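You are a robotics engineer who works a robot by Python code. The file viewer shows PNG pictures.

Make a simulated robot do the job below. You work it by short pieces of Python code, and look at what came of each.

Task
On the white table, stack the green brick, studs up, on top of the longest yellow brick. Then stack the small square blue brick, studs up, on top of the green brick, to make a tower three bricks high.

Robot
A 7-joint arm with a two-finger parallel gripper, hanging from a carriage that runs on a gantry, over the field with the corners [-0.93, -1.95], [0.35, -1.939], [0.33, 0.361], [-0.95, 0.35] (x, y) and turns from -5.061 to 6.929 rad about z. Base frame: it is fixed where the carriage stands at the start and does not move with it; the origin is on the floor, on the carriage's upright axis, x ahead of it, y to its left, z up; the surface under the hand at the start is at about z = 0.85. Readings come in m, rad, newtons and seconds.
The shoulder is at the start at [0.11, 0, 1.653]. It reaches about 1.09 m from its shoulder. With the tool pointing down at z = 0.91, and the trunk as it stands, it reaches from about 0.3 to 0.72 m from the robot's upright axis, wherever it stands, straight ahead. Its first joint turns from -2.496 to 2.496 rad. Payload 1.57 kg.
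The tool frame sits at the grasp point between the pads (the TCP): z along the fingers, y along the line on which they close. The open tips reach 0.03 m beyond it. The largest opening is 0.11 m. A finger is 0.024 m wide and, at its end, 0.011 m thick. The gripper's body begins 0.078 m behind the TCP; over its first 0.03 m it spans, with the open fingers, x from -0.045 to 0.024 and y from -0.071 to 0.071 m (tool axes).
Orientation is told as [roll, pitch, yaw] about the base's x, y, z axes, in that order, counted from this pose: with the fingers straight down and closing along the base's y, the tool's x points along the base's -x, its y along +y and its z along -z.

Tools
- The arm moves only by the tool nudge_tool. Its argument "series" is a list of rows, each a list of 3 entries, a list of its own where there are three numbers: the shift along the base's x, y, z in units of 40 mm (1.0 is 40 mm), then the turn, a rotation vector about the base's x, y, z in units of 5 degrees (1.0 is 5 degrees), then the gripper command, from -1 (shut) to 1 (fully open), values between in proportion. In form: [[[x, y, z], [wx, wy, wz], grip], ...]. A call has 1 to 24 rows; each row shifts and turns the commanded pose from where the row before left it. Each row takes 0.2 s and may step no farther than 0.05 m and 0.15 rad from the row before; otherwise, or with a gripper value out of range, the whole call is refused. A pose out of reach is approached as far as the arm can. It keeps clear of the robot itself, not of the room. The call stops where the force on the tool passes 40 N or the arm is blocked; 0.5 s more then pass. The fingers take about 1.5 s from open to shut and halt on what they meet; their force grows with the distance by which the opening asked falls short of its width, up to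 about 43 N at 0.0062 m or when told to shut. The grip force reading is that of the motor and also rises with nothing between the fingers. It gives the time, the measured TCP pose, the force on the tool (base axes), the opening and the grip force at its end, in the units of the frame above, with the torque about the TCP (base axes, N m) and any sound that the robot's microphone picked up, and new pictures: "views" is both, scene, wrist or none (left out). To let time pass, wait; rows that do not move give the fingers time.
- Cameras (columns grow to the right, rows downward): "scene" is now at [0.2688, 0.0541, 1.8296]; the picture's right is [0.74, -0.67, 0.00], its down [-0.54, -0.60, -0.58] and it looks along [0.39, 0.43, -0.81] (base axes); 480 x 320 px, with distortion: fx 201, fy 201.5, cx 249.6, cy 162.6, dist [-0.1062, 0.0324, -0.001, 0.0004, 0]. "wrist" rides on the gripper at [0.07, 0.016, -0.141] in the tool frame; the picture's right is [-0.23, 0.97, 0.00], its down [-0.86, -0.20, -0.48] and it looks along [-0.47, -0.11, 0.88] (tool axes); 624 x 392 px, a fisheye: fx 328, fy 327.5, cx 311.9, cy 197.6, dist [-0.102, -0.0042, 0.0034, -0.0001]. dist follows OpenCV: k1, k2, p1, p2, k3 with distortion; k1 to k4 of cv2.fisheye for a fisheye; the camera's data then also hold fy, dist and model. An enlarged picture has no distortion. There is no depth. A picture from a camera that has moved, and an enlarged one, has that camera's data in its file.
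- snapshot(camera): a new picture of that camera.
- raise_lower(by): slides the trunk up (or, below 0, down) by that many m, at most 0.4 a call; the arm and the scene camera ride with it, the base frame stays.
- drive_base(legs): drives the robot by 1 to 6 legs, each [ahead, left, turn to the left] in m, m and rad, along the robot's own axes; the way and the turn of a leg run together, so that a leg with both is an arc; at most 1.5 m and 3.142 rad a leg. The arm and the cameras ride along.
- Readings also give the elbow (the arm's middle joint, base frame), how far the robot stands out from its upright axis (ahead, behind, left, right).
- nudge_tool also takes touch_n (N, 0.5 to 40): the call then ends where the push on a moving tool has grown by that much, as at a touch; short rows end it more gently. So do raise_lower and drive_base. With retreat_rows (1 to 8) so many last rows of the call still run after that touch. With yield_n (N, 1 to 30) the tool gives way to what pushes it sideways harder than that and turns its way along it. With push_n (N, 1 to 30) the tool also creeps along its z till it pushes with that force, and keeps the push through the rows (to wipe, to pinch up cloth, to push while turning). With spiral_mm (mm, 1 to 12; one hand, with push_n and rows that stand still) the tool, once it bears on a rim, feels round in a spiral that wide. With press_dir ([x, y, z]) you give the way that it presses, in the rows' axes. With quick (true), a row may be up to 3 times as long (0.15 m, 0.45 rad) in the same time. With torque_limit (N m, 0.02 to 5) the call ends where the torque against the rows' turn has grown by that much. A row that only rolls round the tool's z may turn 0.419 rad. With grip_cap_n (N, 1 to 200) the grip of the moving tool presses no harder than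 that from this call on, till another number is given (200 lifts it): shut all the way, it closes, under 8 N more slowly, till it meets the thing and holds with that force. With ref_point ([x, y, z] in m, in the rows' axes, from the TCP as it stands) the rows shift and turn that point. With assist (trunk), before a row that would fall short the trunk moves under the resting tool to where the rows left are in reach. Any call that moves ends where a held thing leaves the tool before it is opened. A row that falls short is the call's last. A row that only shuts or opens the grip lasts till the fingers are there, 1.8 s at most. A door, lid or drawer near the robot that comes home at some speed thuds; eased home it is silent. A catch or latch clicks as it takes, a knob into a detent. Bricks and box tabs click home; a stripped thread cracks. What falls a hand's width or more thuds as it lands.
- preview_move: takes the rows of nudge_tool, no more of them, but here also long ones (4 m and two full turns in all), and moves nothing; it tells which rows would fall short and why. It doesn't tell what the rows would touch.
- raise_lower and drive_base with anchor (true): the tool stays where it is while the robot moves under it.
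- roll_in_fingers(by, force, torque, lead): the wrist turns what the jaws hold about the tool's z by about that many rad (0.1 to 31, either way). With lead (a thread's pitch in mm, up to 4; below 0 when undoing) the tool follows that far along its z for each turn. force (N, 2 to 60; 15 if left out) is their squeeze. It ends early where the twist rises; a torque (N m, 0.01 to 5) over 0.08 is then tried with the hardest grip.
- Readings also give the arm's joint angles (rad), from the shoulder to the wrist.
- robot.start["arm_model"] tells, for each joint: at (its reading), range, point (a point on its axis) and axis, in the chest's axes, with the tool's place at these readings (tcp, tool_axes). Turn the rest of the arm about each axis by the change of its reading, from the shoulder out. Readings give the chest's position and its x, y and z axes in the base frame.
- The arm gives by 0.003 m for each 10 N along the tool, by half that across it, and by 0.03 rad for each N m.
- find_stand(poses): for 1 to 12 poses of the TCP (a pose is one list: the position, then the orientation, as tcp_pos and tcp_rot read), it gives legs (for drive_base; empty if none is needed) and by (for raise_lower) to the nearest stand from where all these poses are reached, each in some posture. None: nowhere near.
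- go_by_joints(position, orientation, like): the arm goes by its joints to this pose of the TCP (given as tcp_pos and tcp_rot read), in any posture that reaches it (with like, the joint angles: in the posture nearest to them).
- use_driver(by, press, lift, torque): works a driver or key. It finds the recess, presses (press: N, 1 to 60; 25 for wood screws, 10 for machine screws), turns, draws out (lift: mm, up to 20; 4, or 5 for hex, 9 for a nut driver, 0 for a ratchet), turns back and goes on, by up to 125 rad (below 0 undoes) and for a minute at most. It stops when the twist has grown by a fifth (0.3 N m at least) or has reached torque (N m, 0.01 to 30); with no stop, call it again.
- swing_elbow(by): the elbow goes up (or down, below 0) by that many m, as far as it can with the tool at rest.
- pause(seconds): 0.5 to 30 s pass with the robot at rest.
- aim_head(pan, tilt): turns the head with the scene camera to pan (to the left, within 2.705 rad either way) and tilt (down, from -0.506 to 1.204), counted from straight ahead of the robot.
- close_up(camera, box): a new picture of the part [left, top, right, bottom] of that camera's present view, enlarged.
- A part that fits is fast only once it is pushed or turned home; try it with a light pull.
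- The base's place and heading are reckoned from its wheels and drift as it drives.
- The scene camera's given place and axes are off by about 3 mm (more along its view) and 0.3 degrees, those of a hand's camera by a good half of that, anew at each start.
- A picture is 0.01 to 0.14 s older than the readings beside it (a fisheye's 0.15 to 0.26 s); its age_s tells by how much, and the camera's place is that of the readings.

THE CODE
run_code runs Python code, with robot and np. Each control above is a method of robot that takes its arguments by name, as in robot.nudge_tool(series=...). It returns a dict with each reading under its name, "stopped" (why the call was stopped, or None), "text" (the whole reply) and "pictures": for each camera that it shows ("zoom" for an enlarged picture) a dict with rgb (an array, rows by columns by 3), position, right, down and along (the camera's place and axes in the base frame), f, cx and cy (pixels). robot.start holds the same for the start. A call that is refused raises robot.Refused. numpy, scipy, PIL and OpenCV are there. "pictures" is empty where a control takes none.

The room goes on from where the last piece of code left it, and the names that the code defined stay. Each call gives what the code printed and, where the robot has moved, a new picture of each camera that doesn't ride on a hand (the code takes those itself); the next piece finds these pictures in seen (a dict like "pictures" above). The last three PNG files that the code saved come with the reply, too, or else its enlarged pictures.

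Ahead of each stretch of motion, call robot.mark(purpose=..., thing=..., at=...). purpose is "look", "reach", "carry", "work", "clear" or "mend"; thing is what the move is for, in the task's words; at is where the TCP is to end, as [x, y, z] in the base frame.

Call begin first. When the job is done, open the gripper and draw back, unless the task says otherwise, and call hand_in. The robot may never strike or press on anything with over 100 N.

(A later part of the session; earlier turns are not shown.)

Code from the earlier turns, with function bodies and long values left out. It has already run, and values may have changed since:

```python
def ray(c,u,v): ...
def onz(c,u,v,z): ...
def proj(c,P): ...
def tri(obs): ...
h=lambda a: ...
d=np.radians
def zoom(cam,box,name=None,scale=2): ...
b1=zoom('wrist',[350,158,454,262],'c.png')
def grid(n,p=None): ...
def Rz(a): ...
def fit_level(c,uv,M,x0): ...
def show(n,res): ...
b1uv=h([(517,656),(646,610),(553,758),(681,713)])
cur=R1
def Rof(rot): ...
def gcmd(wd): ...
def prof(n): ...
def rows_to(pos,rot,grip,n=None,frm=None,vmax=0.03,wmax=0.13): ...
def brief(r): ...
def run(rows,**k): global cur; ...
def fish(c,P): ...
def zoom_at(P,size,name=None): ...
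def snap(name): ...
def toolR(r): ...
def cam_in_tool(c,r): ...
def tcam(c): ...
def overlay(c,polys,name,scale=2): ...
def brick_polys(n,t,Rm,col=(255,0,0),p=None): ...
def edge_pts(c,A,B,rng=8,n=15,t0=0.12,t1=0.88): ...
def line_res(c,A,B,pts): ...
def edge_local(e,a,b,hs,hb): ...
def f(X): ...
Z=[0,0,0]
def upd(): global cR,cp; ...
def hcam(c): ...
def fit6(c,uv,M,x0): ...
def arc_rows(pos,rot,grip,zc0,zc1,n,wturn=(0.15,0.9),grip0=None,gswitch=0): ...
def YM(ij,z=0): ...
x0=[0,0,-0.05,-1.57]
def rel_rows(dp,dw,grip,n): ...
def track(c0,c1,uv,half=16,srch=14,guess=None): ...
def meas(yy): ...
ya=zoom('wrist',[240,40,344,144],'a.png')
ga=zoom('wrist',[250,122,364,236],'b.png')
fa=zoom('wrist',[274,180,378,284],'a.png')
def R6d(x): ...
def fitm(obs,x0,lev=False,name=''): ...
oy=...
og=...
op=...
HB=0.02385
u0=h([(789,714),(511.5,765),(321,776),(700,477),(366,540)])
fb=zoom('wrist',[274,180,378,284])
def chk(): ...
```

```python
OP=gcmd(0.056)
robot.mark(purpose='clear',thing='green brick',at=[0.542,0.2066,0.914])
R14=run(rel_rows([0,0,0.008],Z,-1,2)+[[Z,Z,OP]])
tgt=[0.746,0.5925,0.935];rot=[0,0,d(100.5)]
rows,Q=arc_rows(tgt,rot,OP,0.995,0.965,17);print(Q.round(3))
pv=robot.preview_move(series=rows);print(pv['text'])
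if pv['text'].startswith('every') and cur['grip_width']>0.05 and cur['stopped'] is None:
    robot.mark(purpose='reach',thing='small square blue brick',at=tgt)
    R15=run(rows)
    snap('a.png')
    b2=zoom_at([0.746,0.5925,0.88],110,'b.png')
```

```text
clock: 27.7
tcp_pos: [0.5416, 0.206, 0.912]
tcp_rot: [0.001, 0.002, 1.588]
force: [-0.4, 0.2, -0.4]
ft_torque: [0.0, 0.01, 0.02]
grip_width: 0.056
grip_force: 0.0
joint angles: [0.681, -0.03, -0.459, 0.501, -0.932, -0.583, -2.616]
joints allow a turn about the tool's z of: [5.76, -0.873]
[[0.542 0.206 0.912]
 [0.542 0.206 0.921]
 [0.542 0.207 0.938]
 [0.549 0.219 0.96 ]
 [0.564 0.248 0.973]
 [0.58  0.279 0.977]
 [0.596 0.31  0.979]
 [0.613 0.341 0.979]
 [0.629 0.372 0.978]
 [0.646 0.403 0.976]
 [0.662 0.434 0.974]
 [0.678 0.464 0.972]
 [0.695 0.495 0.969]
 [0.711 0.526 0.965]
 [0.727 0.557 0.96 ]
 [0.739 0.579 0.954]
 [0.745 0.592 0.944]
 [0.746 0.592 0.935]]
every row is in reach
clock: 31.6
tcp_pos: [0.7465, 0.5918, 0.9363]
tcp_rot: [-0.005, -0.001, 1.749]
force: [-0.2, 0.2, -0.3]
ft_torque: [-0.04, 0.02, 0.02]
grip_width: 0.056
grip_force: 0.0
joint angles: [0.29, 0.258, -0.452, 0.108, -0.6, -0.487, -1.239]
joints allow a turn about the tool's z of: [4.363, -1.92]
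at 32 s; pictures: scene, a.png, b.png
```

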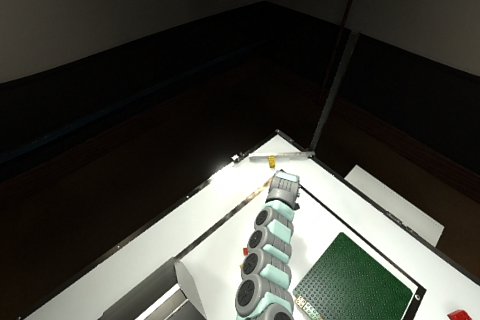

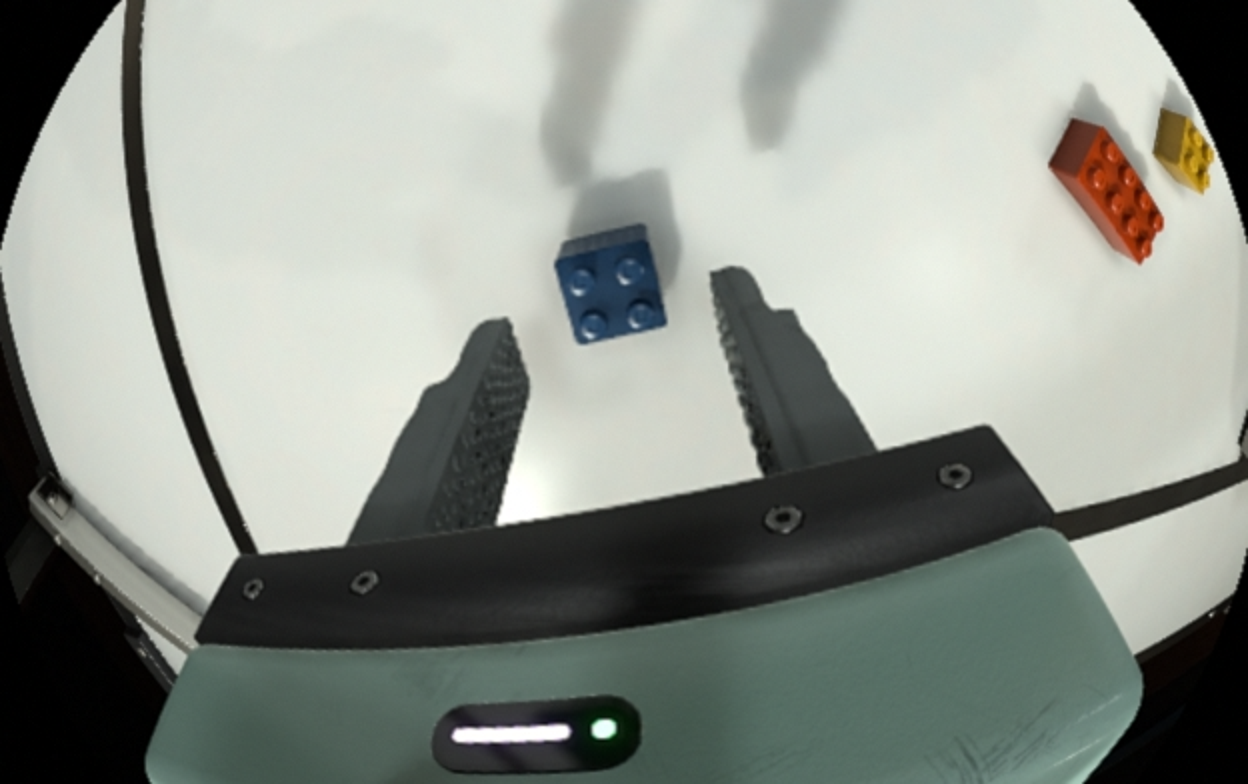

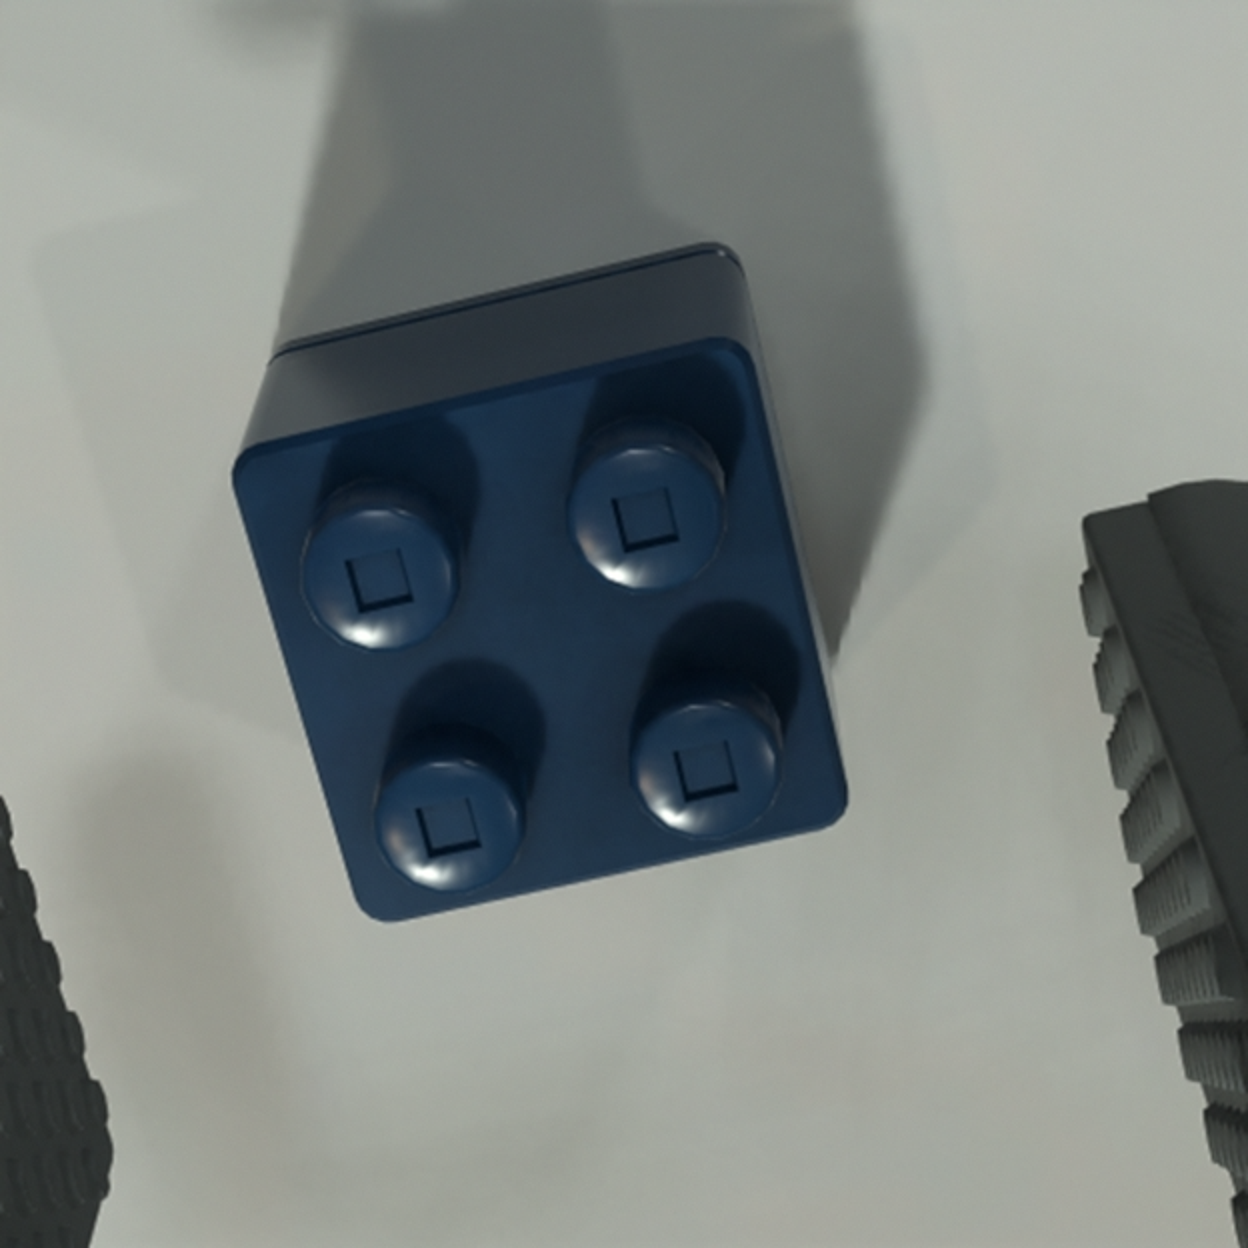

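```python
b2uv=h([(645,520),(706,771.5),(379,580.5),(448.5,827.5)])
xb=fitm([(hcam(b2),b2uv,grid(2))],x0,True,'blue')
dh=xb[:3]-np.array([-0.0001,-0.0024,-0.0066])
dp=Rof([0,0,cur['tcp_rot'][2]]).apply(dh);dy=xb[3]+np.pi/2
print(dp,np.degrees(dy),np.array(cur['tcp_pos'])+dp)
assert np.linalg.norm(dp[:2])<0.008 and 0.885<cur['tcp_pos'][2]+dp[2]<0.892 and abs(dy)<0.05
rows=rel_rows(dp,[0,0,dy],OP,5)
pv=robot.preview_move(series=rows);print(pv['text']);assert pv['text'].startswith('every')
robot.mark(purpose='reach',thing='small square blue brick',at=list(np.array(cur['tcp_pos'])+dp))
R16=run(rows+[[Z,Z,-1]])
b3=zoom('wrist',[250,122,364,236],'b.png')
```

```text
blue [-0.9, -4.51, -55.35] [-89.84] rms 0.20
[ 0.00221723 -0.00041127 -0.04874772] 0.16249815179119081 [0.74871723 0.59138873 0.88755228]
every row is in reach
clock: 34.0
tcp_pos: [0.7486, 0.5922, 0.8891]
tcp_rot: [-0.002, -0.001, 1.758]
force: [-0.1, 0.2, -0.2]
ft_torque: [0.01, 0.0, 0.01]
grip_width: 0.031
grip_force: 42.8
joint angles: [0.101, 0.318, -0.316, 0.035, -0.375, -0.403, -1.183]
joints allow a turn about the tool's z of: [4.189, -1.745]
at 34 s; pictures: scene, b.png
```

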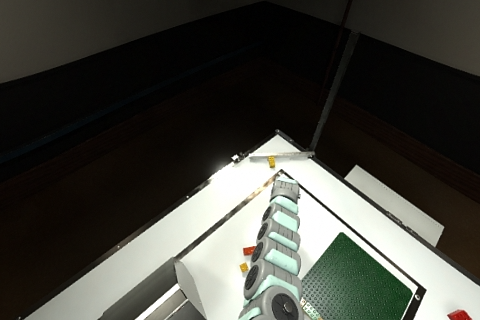

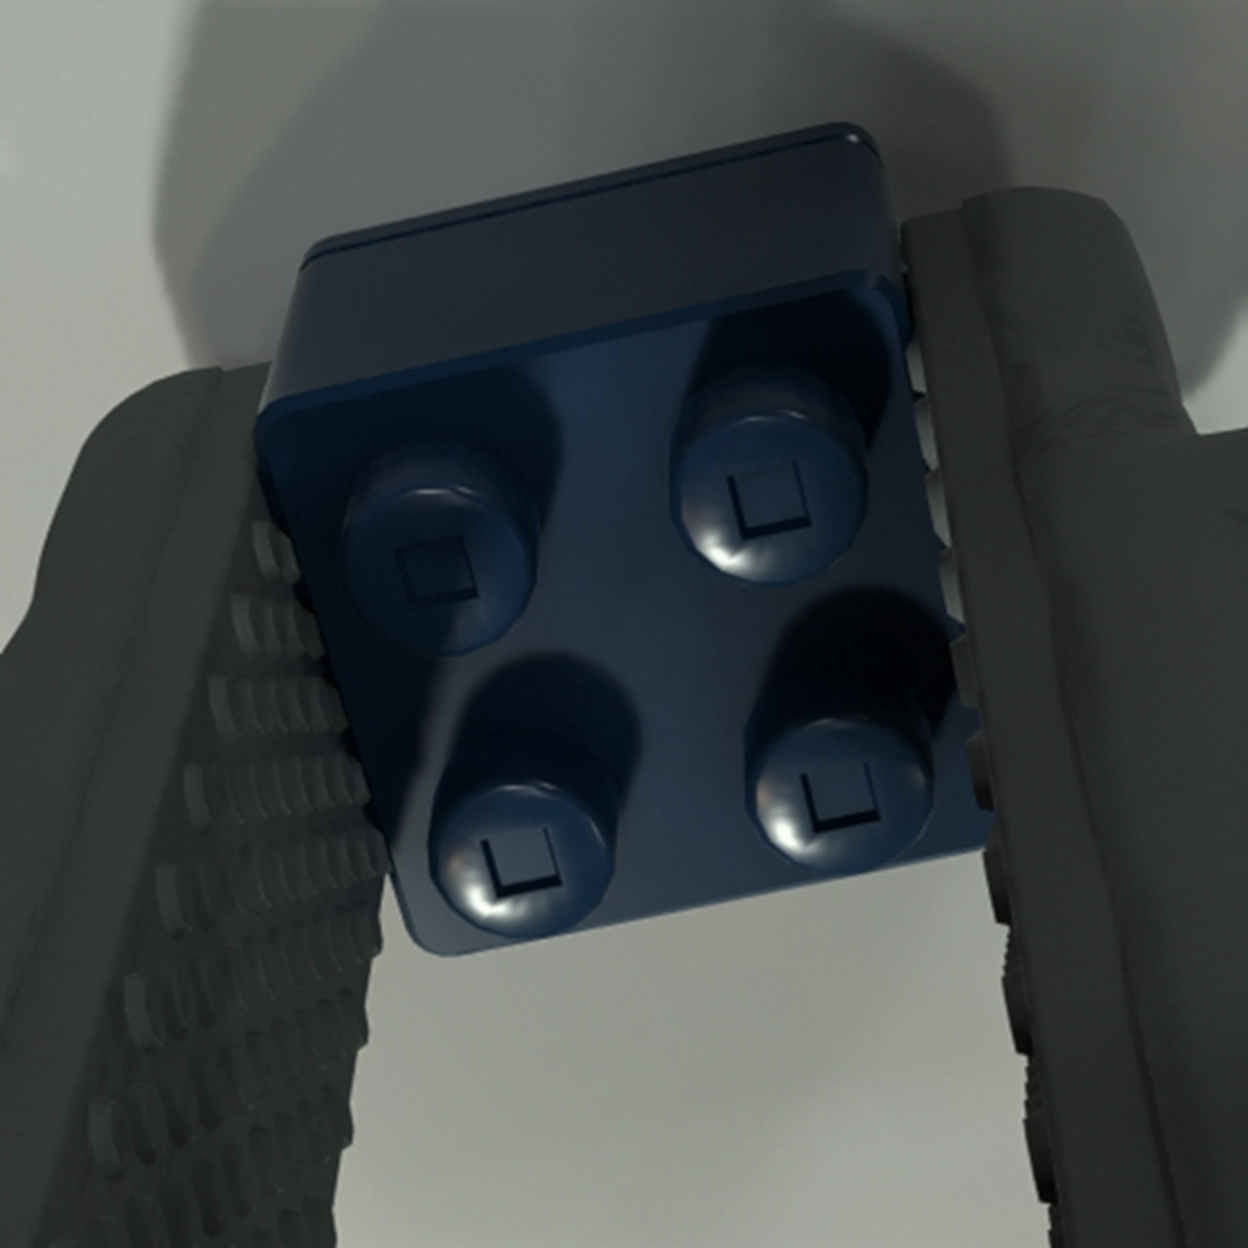

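```python
b3uv=h([(768.5,501),(840,798.5),(436.5,572),(521.5,863)])
xb=fitm([(hcam(b3),b3uv,grid(2))],x0,True,'blue');fitm([(hcam(b3),b3uv,grid(2))],x0,False,'blue')
tgt=[0.5418,0.2062,0.951];rot=[0,0,1.588]
rows,Q=arc_rows(tgt,rot,-1,0.975,0.995,18);print(Q.round(3)[-6:])
pv=robot.preview_move(series=rows);print(pv['text']);assert pv['text'].startswith('every')
robot.mark(purpose='carry',thing='small square blue brick',at=tgt)
R17=run(rows)
snap('a.png')
s1=zoom('wrist',[230,35,360,165],'b.png')
s2=zoom('wrist',[255,135,375,255],'c.png')
```

```text
blue [-0.31, -2.46, -6.82] [-90.05] rms 0.28
blue [-0.17, -2.5, -7.1] [-89.91, 0.49, -0.67] rms 0.02
[[0.589 0.294 0.985]
 [0.573 0.264 0.984]
 [0.557 0.235 0.981]
 [0.546 0.214 0.973]
 [0.542 0.206 0.959]
 [0.542 0.206 0.951]]
every row is in reach
clock: 38.5
tcp_pos: [0.5427, 0.2067, 0.949]
tcp_rot: [0.003, -0.005, 1.588]
force: [-0.4, 0.9, -0.6]
ft_torque: [0.0, 0.03, -0.02]
grip_width: 0.031
grip_force: 43.2
joint angles: [0.606, -0.016, -0.506, 0.534, -1.063, -0.607, -2.681]
joints allow a turn about the tool's z of: [5.76, -0.524]
at 38 s; pictures: scene, a.png, b.png, c.png
```

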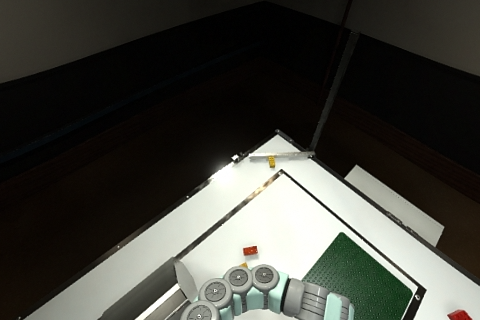

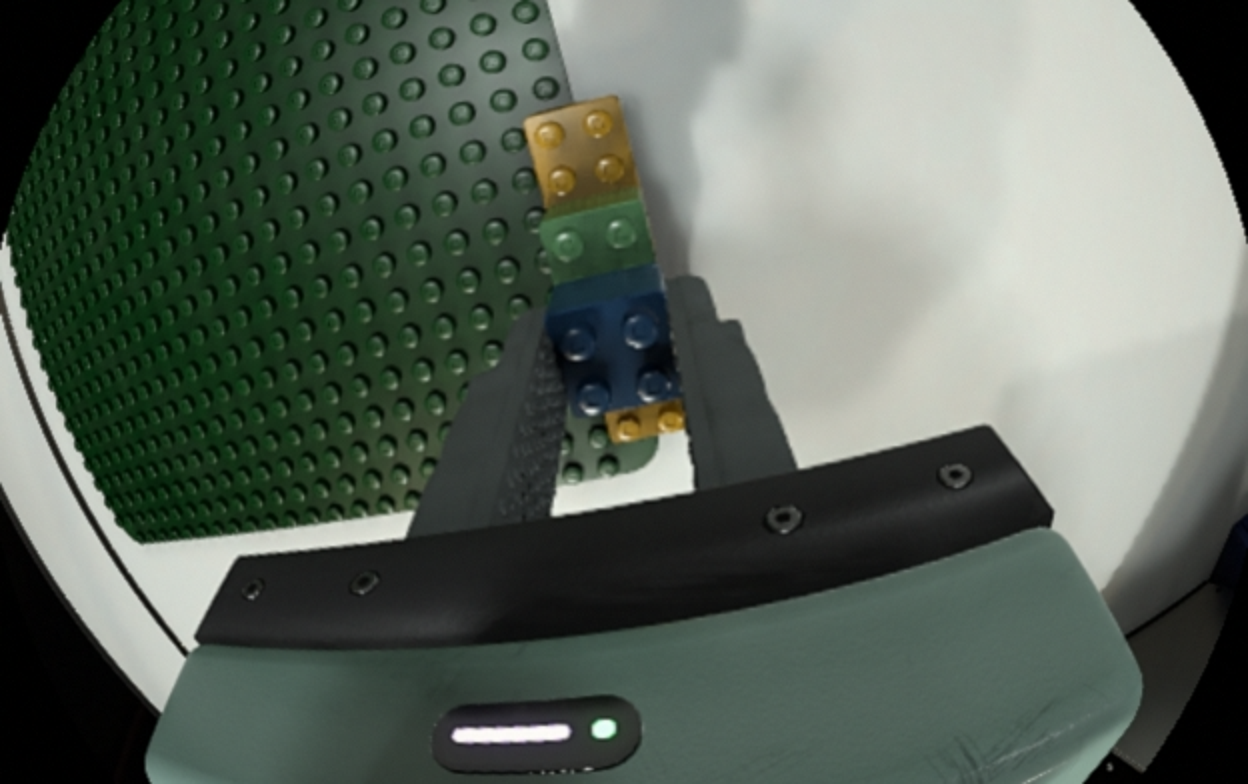

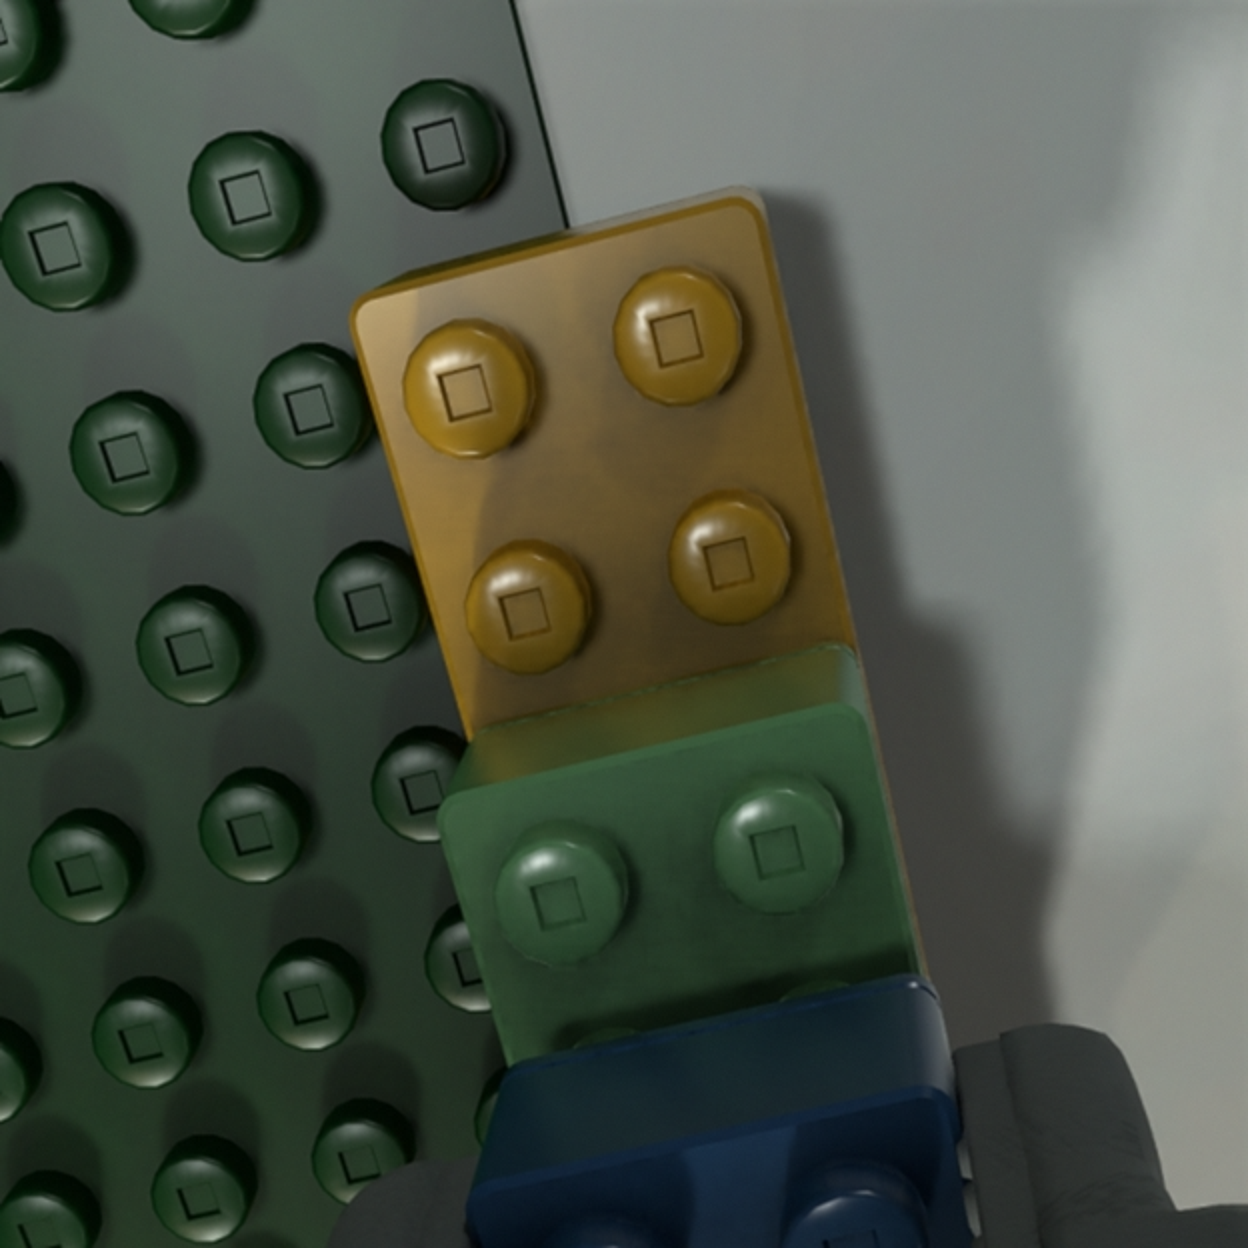

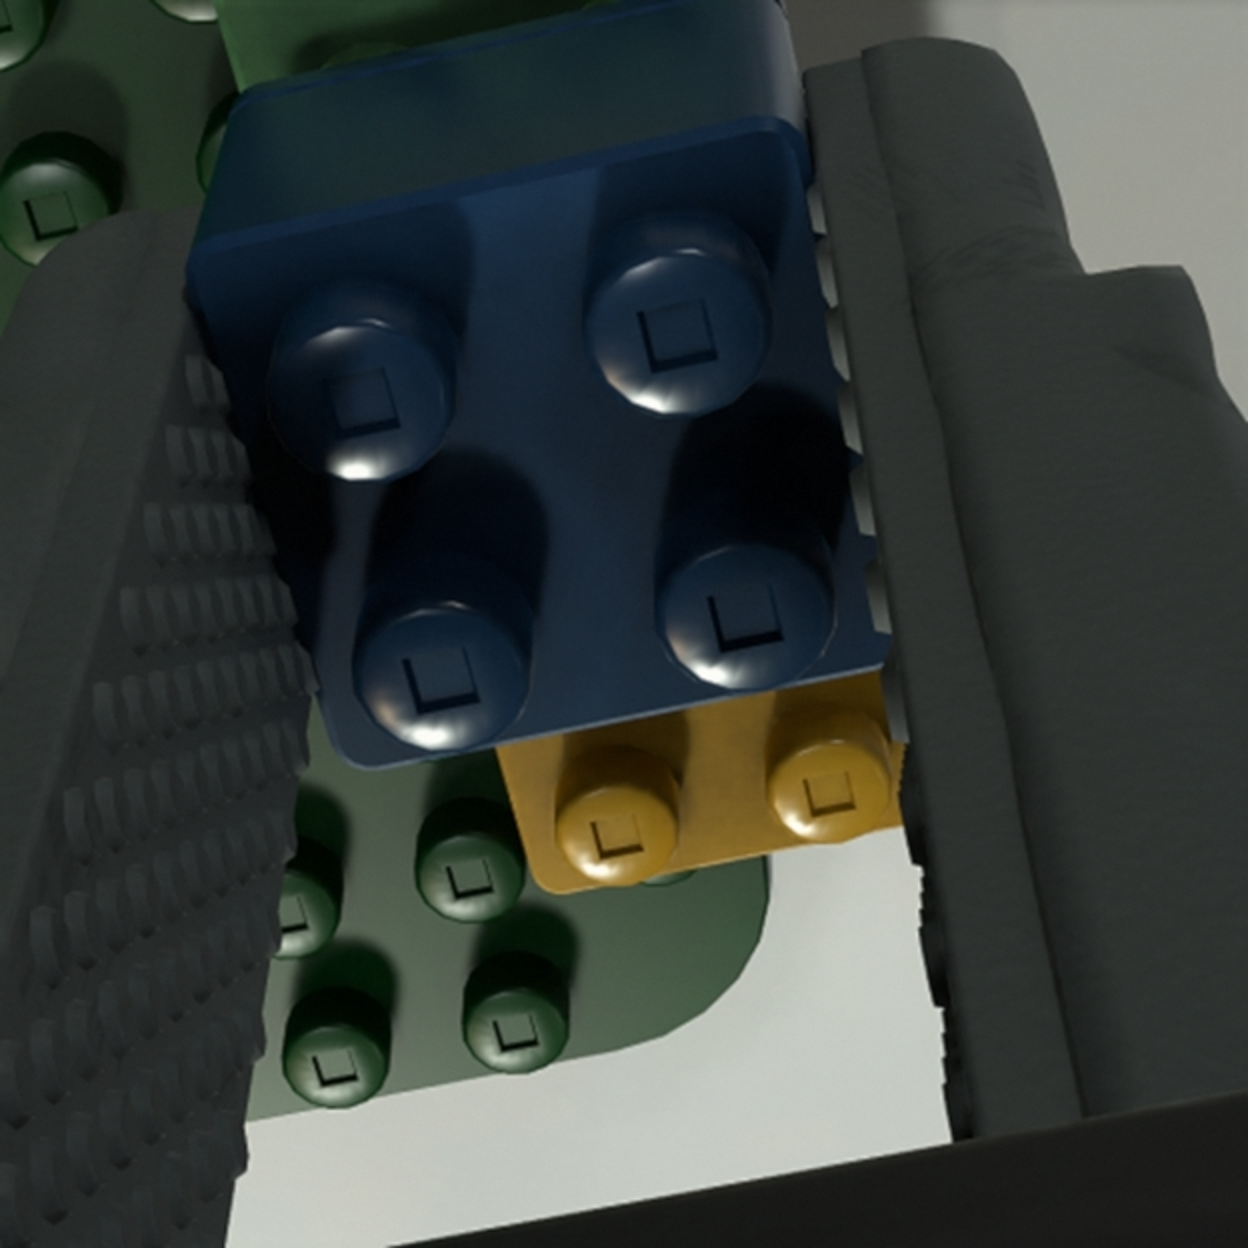

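```python
d1={'y':{(0,0):(676.5,338),(0,1):(728.5,563),(1,0):(465,392.5),(1,1):(525,614)},
    'g':{(0,2):(777.5,852.5),(1,2):(557.5,902.5)},
    'p':{(1,-1):(439.5,145.5),(2,-1):(245.5,197),(3,-1):(55,248.5),(2,0):(308.5,409),(3,0):(125,457),(2,1):(367,606.5),(3,1):(189,651.5),(3,2):(249.5,833),(4,2):(80,874)}}
d2={'y':{(0,7):(829.5,792.5),(1,7):(616.5,835.5)},'p':{(2,8):(470,878),(2,9):(516,1031),(3,9):(335,1068)}}
ob=lambda c,dd,z=0:(hcam(c),h(list(dd.values())),YM(dd,z))
OY=[ob(s1,d1['y']),ob(s2,d2['y'])];OPl=[ob(s1,d1['p']),ob(s2,d2['p'])]
fitm(OY,x0,False,'yellow');fitm(OPl,x0,False,'plate')
OA=[ob(s1,d1['y'],-HB),ob(s2,d2['y'],-HB),ob(s1,d1['p'],-2*HB),ob(s2,d2['p'],-2*HB),ob(s1,d1['g'])]
xa=fitm(OA,x0,False,'all (green top)')
OB=[(hcam(s2),h([(678,336),(745,616),(363,402),(442,678.5)]),grid(2))]
xb=fitm(OB,x0,True,'blue');fitm(OB,x0,False,'blue')
print('target blue',(xa[:3]+R6d(xa)@[0,0,HB])*1000)
```

```text
yellow [-1.28, -3.48, -65.43] [-90.03, -0.48, 0.38] rms 0.10
plate [-1.37, -3.56, -89.87] [-89.97, -0.48, 0.14] rms 0.18
all (green top) [-1.13, -3.46, -41.71] [-90.01, -0.08, 0.29] rms 0.21
blue [0.06, -2.47, -7.84] [-90.16] rms 0.23
blue [0.1, -2.49, -7.94] [-90.15, -0.01, -0.17] rms 0.22
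target blue [ -1.00528171  -3.42589004 -17.85853566]
at 38 s; pictures: none, as the robot has not moved
```

```python
dp=Rof([0,0,cur['tcp_rot'][2]]).apply([-0.00085,-0.00095,-0.0043])
robot.mark(purpose='carry',thing='small square blue brick',at=list(np.array(cur['tcp_pos'])+dp))
R18=run(rel_rows(dp,Z,-1,2),touch_n=6)
def meas2(dh):
    t1=zoom('wrist',[230,35,360,165],'a.png');t2=zoom('wrist',[255,135,375,255],'b.png')
    O=[]
    for (c,uv,M),(a,b) in zip(OA,((s1,t1),(s2,t2),(s1,t1),(s2,t2),(s1,t1))):
        g=proj(c,M@R6d(xa).T+xa[:3]-dh)
        O.append((c,track(a,b,uv,half=18,srch=16,guess=g),M))
    x=fitm(O,x0,False,'all (green top)')
    fitm(O[:2],x0,True,' by yellow');fitm(O[2:4],x0,True,' by plate')
    ub=track(s2,t2,OB[0][1],half=26);print('blue shift px',(ub-OB[0][1]).round(1).tolist())
    fitm([(OB[0][0],ub,grid(2))],x0,True,'blue')
    print('target blue',(x[:3]+R6d(x)@[0,0,HB])*1000)
    return t1,t2
t1,t2=meas2(np.array([-0.00085,-0.00095,-0.0043]))
```

```text
clock: 39.4
tcp_pos: [0.5413, 0.205, 0.9447]
tcp_rot: [0.003, -0.004, 1.586]
force: [0.0, 0.1, -1.5]
ft_torque: [-0.02, -0.03, 0.01]
grip_width: 0.031
grip_force: 43.5
joint angles: [0.623, -0.017, -0.504, 0.529, -1.051, -0.602, -2.676]
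joints allow a turn about the tool's z of: [5.76, -0.524]
all (green top) [0.27, -2.26, -38.19] [-89.96, 0.12, 0.19] rms 0.23
 by yellow [0.22, -2.23, -38.39] [-89.96] rms 0.19
 by plate [0.11, -2.22, -38.56] [-89.92] rms 0.21
blue shift px [[-0.1, 0.1], [-0.0, 0.1], [0.0, 0.1], [-0.1, 0.1]]
blue [0.08, -2.49, -7.88] [-90.17] rms 0.24
target blue [  0.34906795  -2.31229412 -14.34071506]
at 39 s; pictures: scene, a.png, b.png
```

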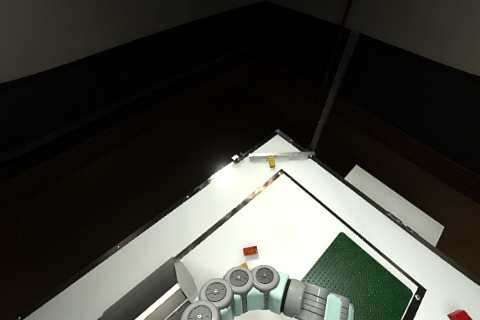

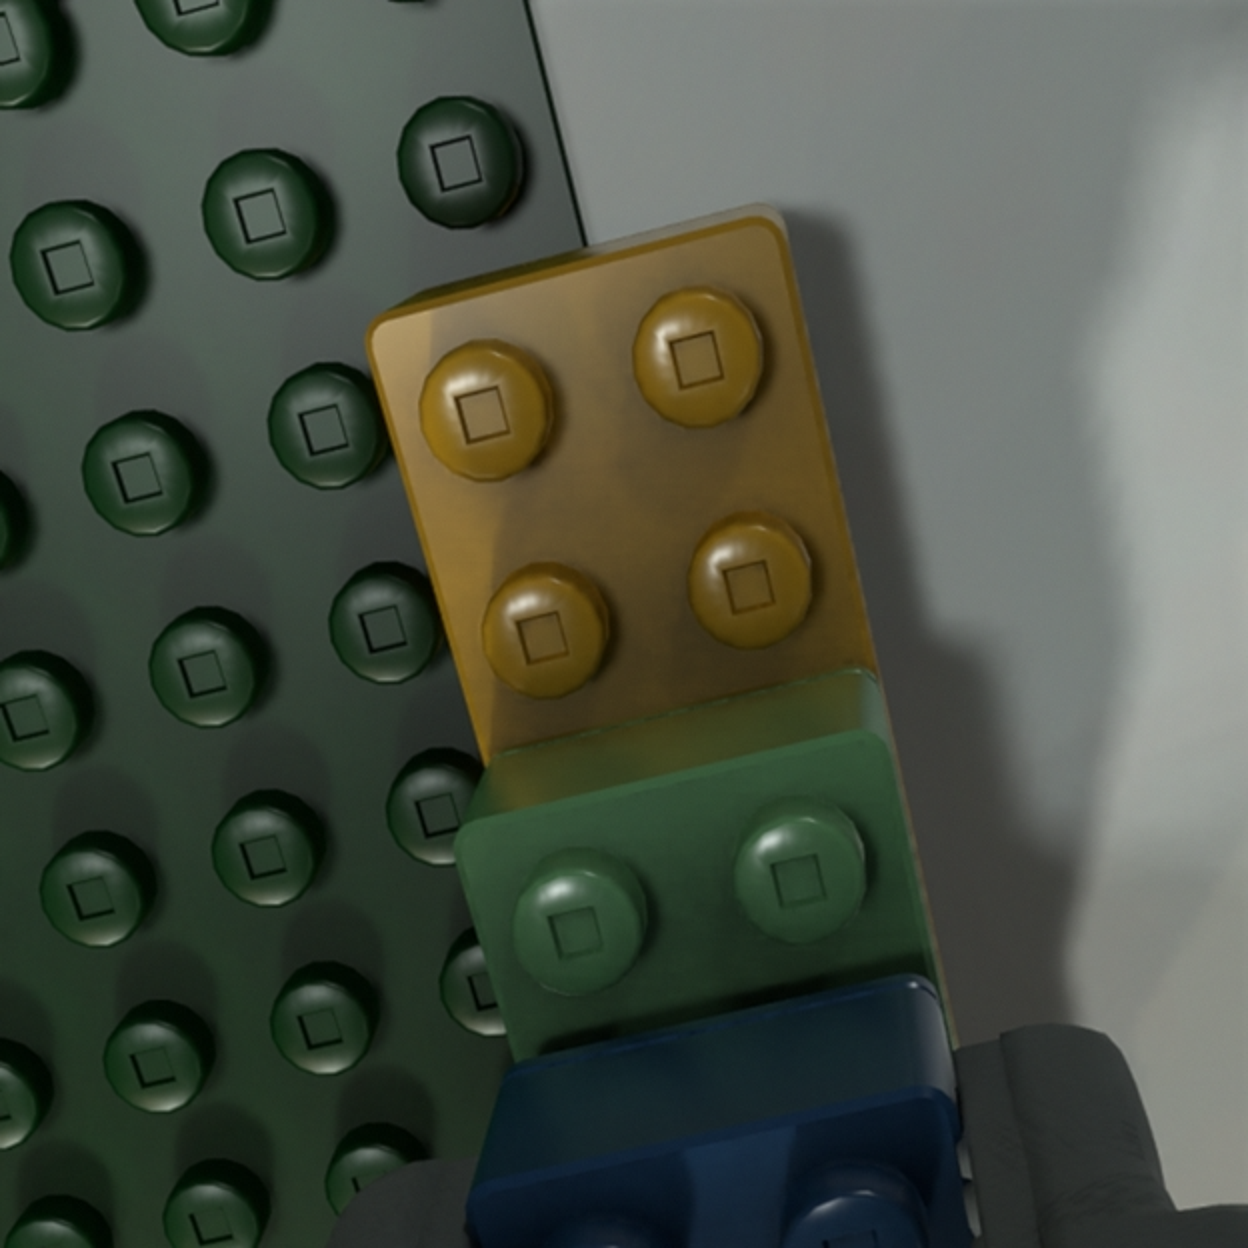

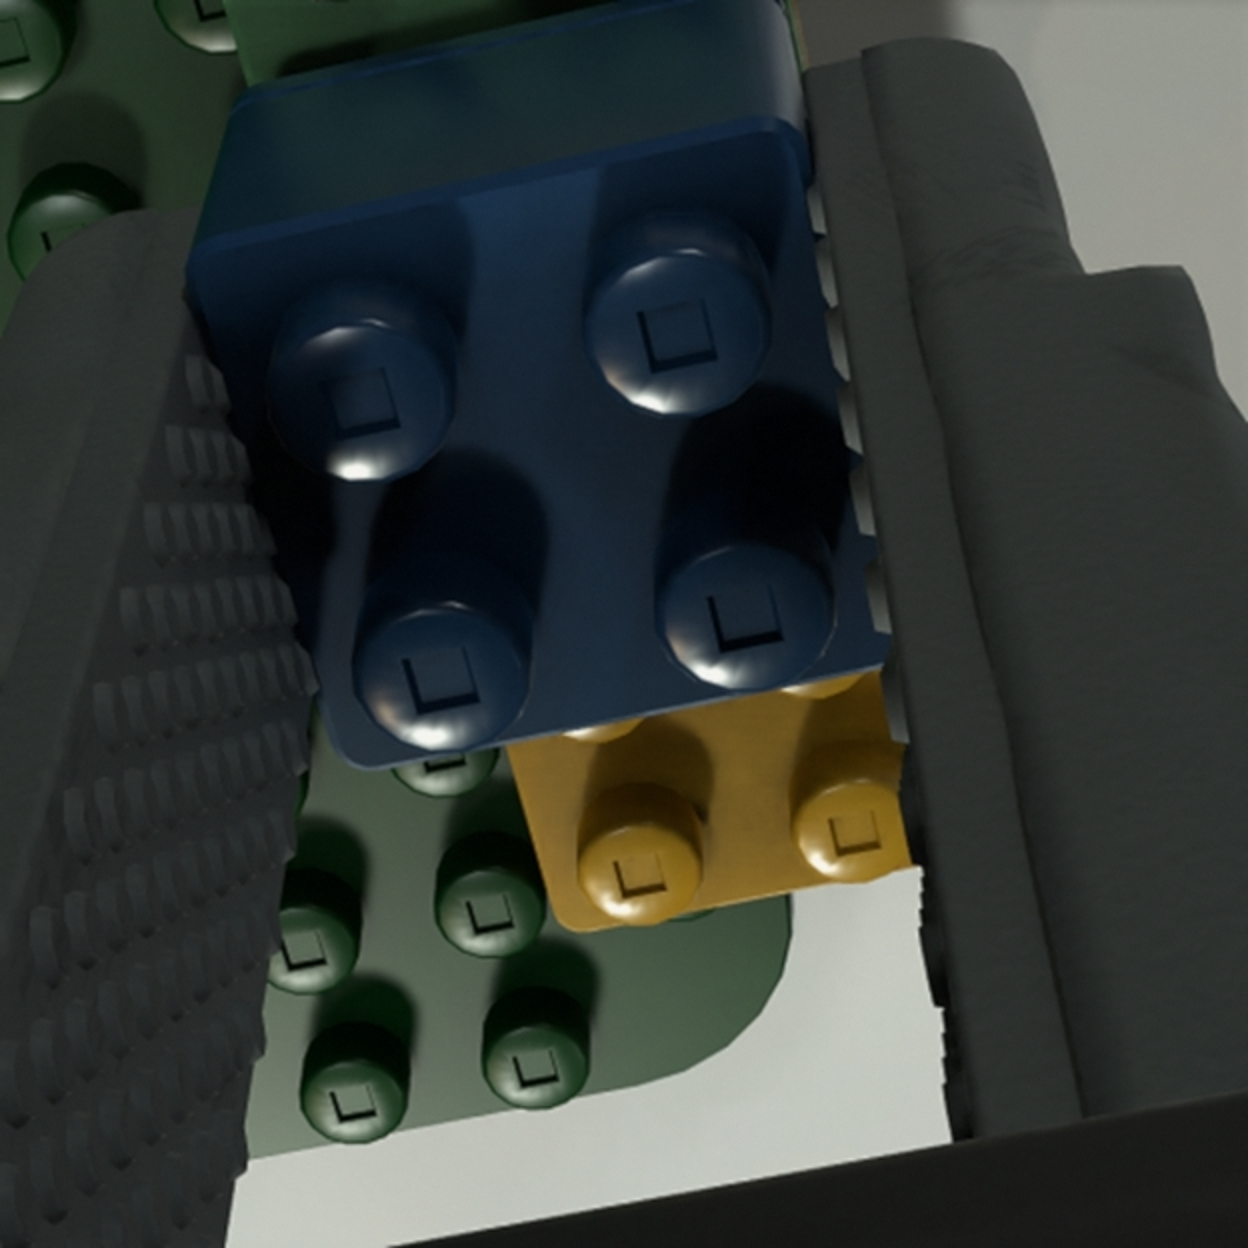

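```python
dp=Rof([0,0,cur['tcp_rot'][2]]).apply([0.0003,0.00015,0])
robot.mark(purpose='work',thing='small square blue brick',at=[0.5413,0.2054,0.938])
R19=run(rel_rows(dp,Z,-1,1)+[[Z,Z,-1]]*8,push_n=25)
t1,t2=meas2(np.array([-0.0011,-0.001,-0.0104]))
```

```text
clock: 41.4
tcp_pos: [0.5433, 0.2034, 0.9425]
tcp_rot: [0.003, -0.015, 1.586]
force: [-4.0, 2.1, 25.0]
mean force: [-3.78, 2.18, 24.01]
ft_torque: [0.4, 0.11, 0.05]
grip_width: 0.031
grip_force: 43.2
joint angles: [0.639, -0.016, -0.501, 0.525, -1.038, -0.606, -2.676]
joints allow a turn about the tool's z of: [5.76, -0.524]
all (green top) [0.49, -1.91, -35.23] [-89.93, 0.07, 0.72] rms 0.35
 by yellow [0.36, -1.99, -36.33] [-89.87] rms 0.34
 by plate [-0.12, -2.05, -36.21] [-89.78] rms 0.41
blue shift px [[0.0, 0.1], [0.0, 0.1], [-0.2, -0.0], [0.0, 0.2]]
blue [0.01, -2.46, -7.72] [-90.15] rms 0.25
target blue [  0.78601421  -1.94283552 -11.38627462]
at 41 s; pictures: scene, a.png, b.png
```

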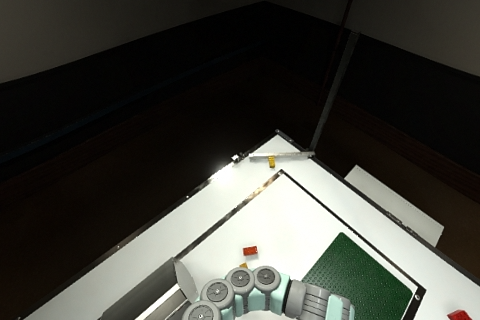

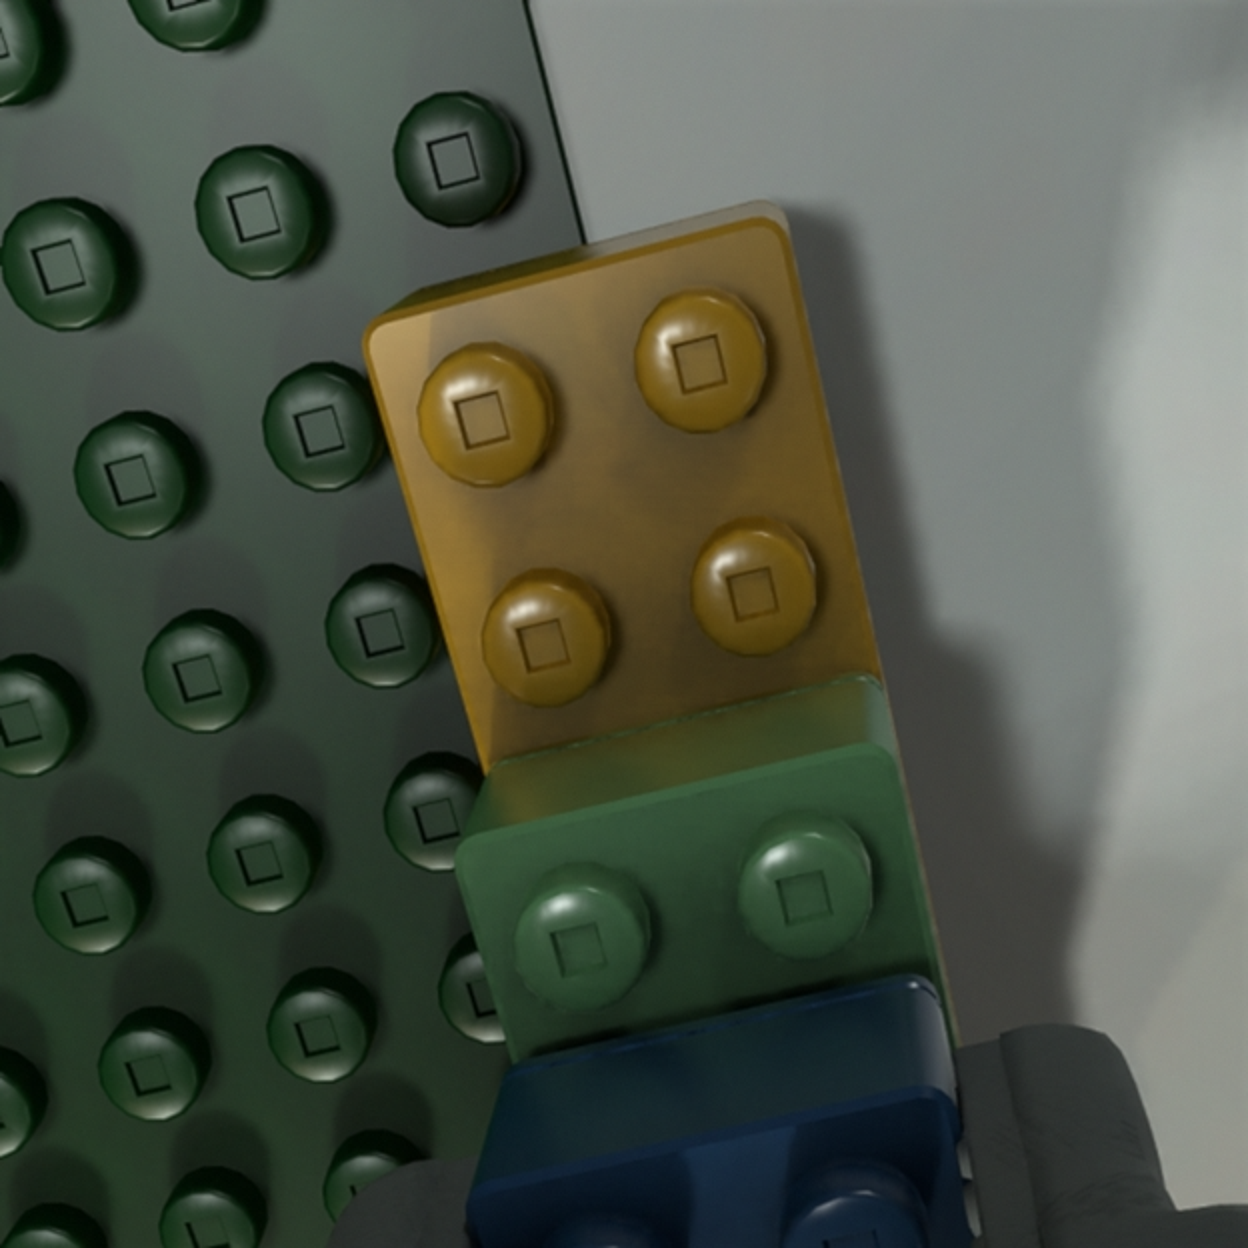

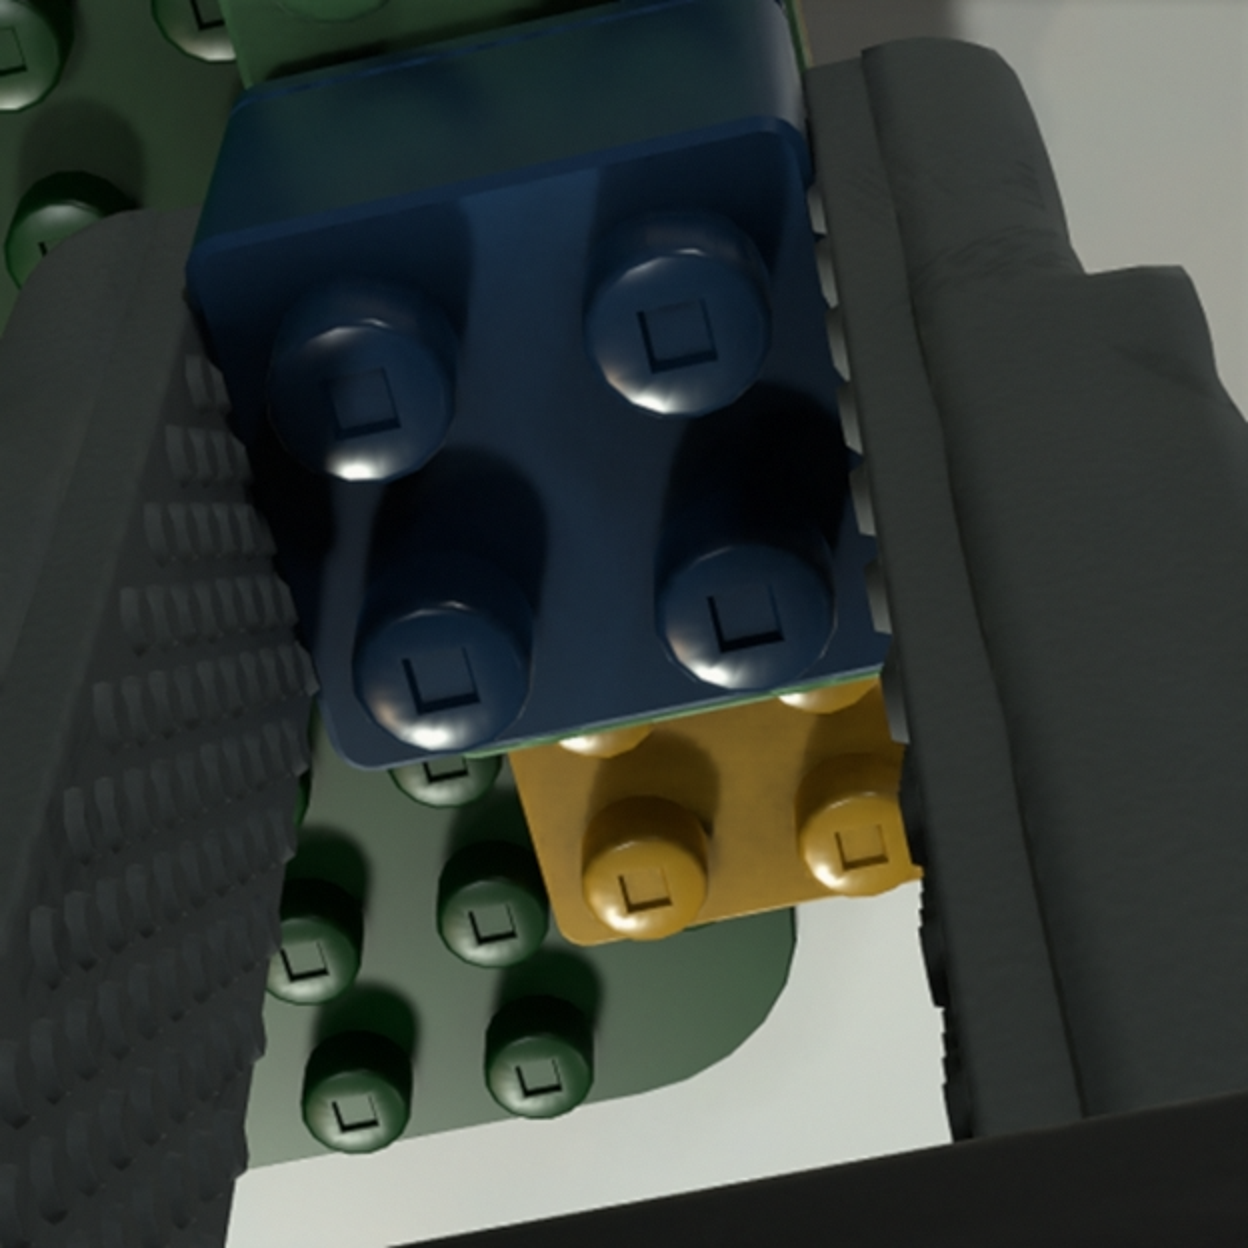

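```python
robot.mark(purpose='work',thing='small square blue brick',at=[0.5418,0.2058,0.940])
R20=run(rel_rows([-0.0003,0.0005,0.0062],Z,-1,2)+[[Z,Z,-1]]*2)
t1,t2=meas2(np.array([-0.0011,-0.001,-0.0075]))
```

```text
clock: 42.2
tcp_pos: [0.5431, 0.2037, 0.9428]
tcp_rot: [0.0, -0.008, 1.585]
force: [-0.5, -0.2, 7.5]
mean force: [-0.52, -0.4, 8.02]
ft_torque: [0.08, 0.02, 0.03]
grip_width: 0.031
grip_force: 42.8
joint angles: [0.627, -0.017, -0.499, 0.527, -1.038, -0.604, -2.672]
joints allow a turn about the tool's z of: [5.76, -0.524]
all (green top) [0.63, -1.93, -35.7] [-89.91, 0.19, 0.35] rms 0.24
 by yellow [0.53, -1.9, -36.11] [-89.88] rms 0.19
 by plate [0.35, -1.89, -36.32] [-89.84] rms 0.25
blue shift px [[-0.1, 0.1], [-0.1, 0.1], [-0.0, 0.0], [-0.1, 0.1]]
blue [0.05, -2.48, -7.81] [-90.17] rms 0.25
target blue [  0.77072509  -2.01202127 -11.85527399]
at 42 s; pictures: scene, a.png, b.png
```

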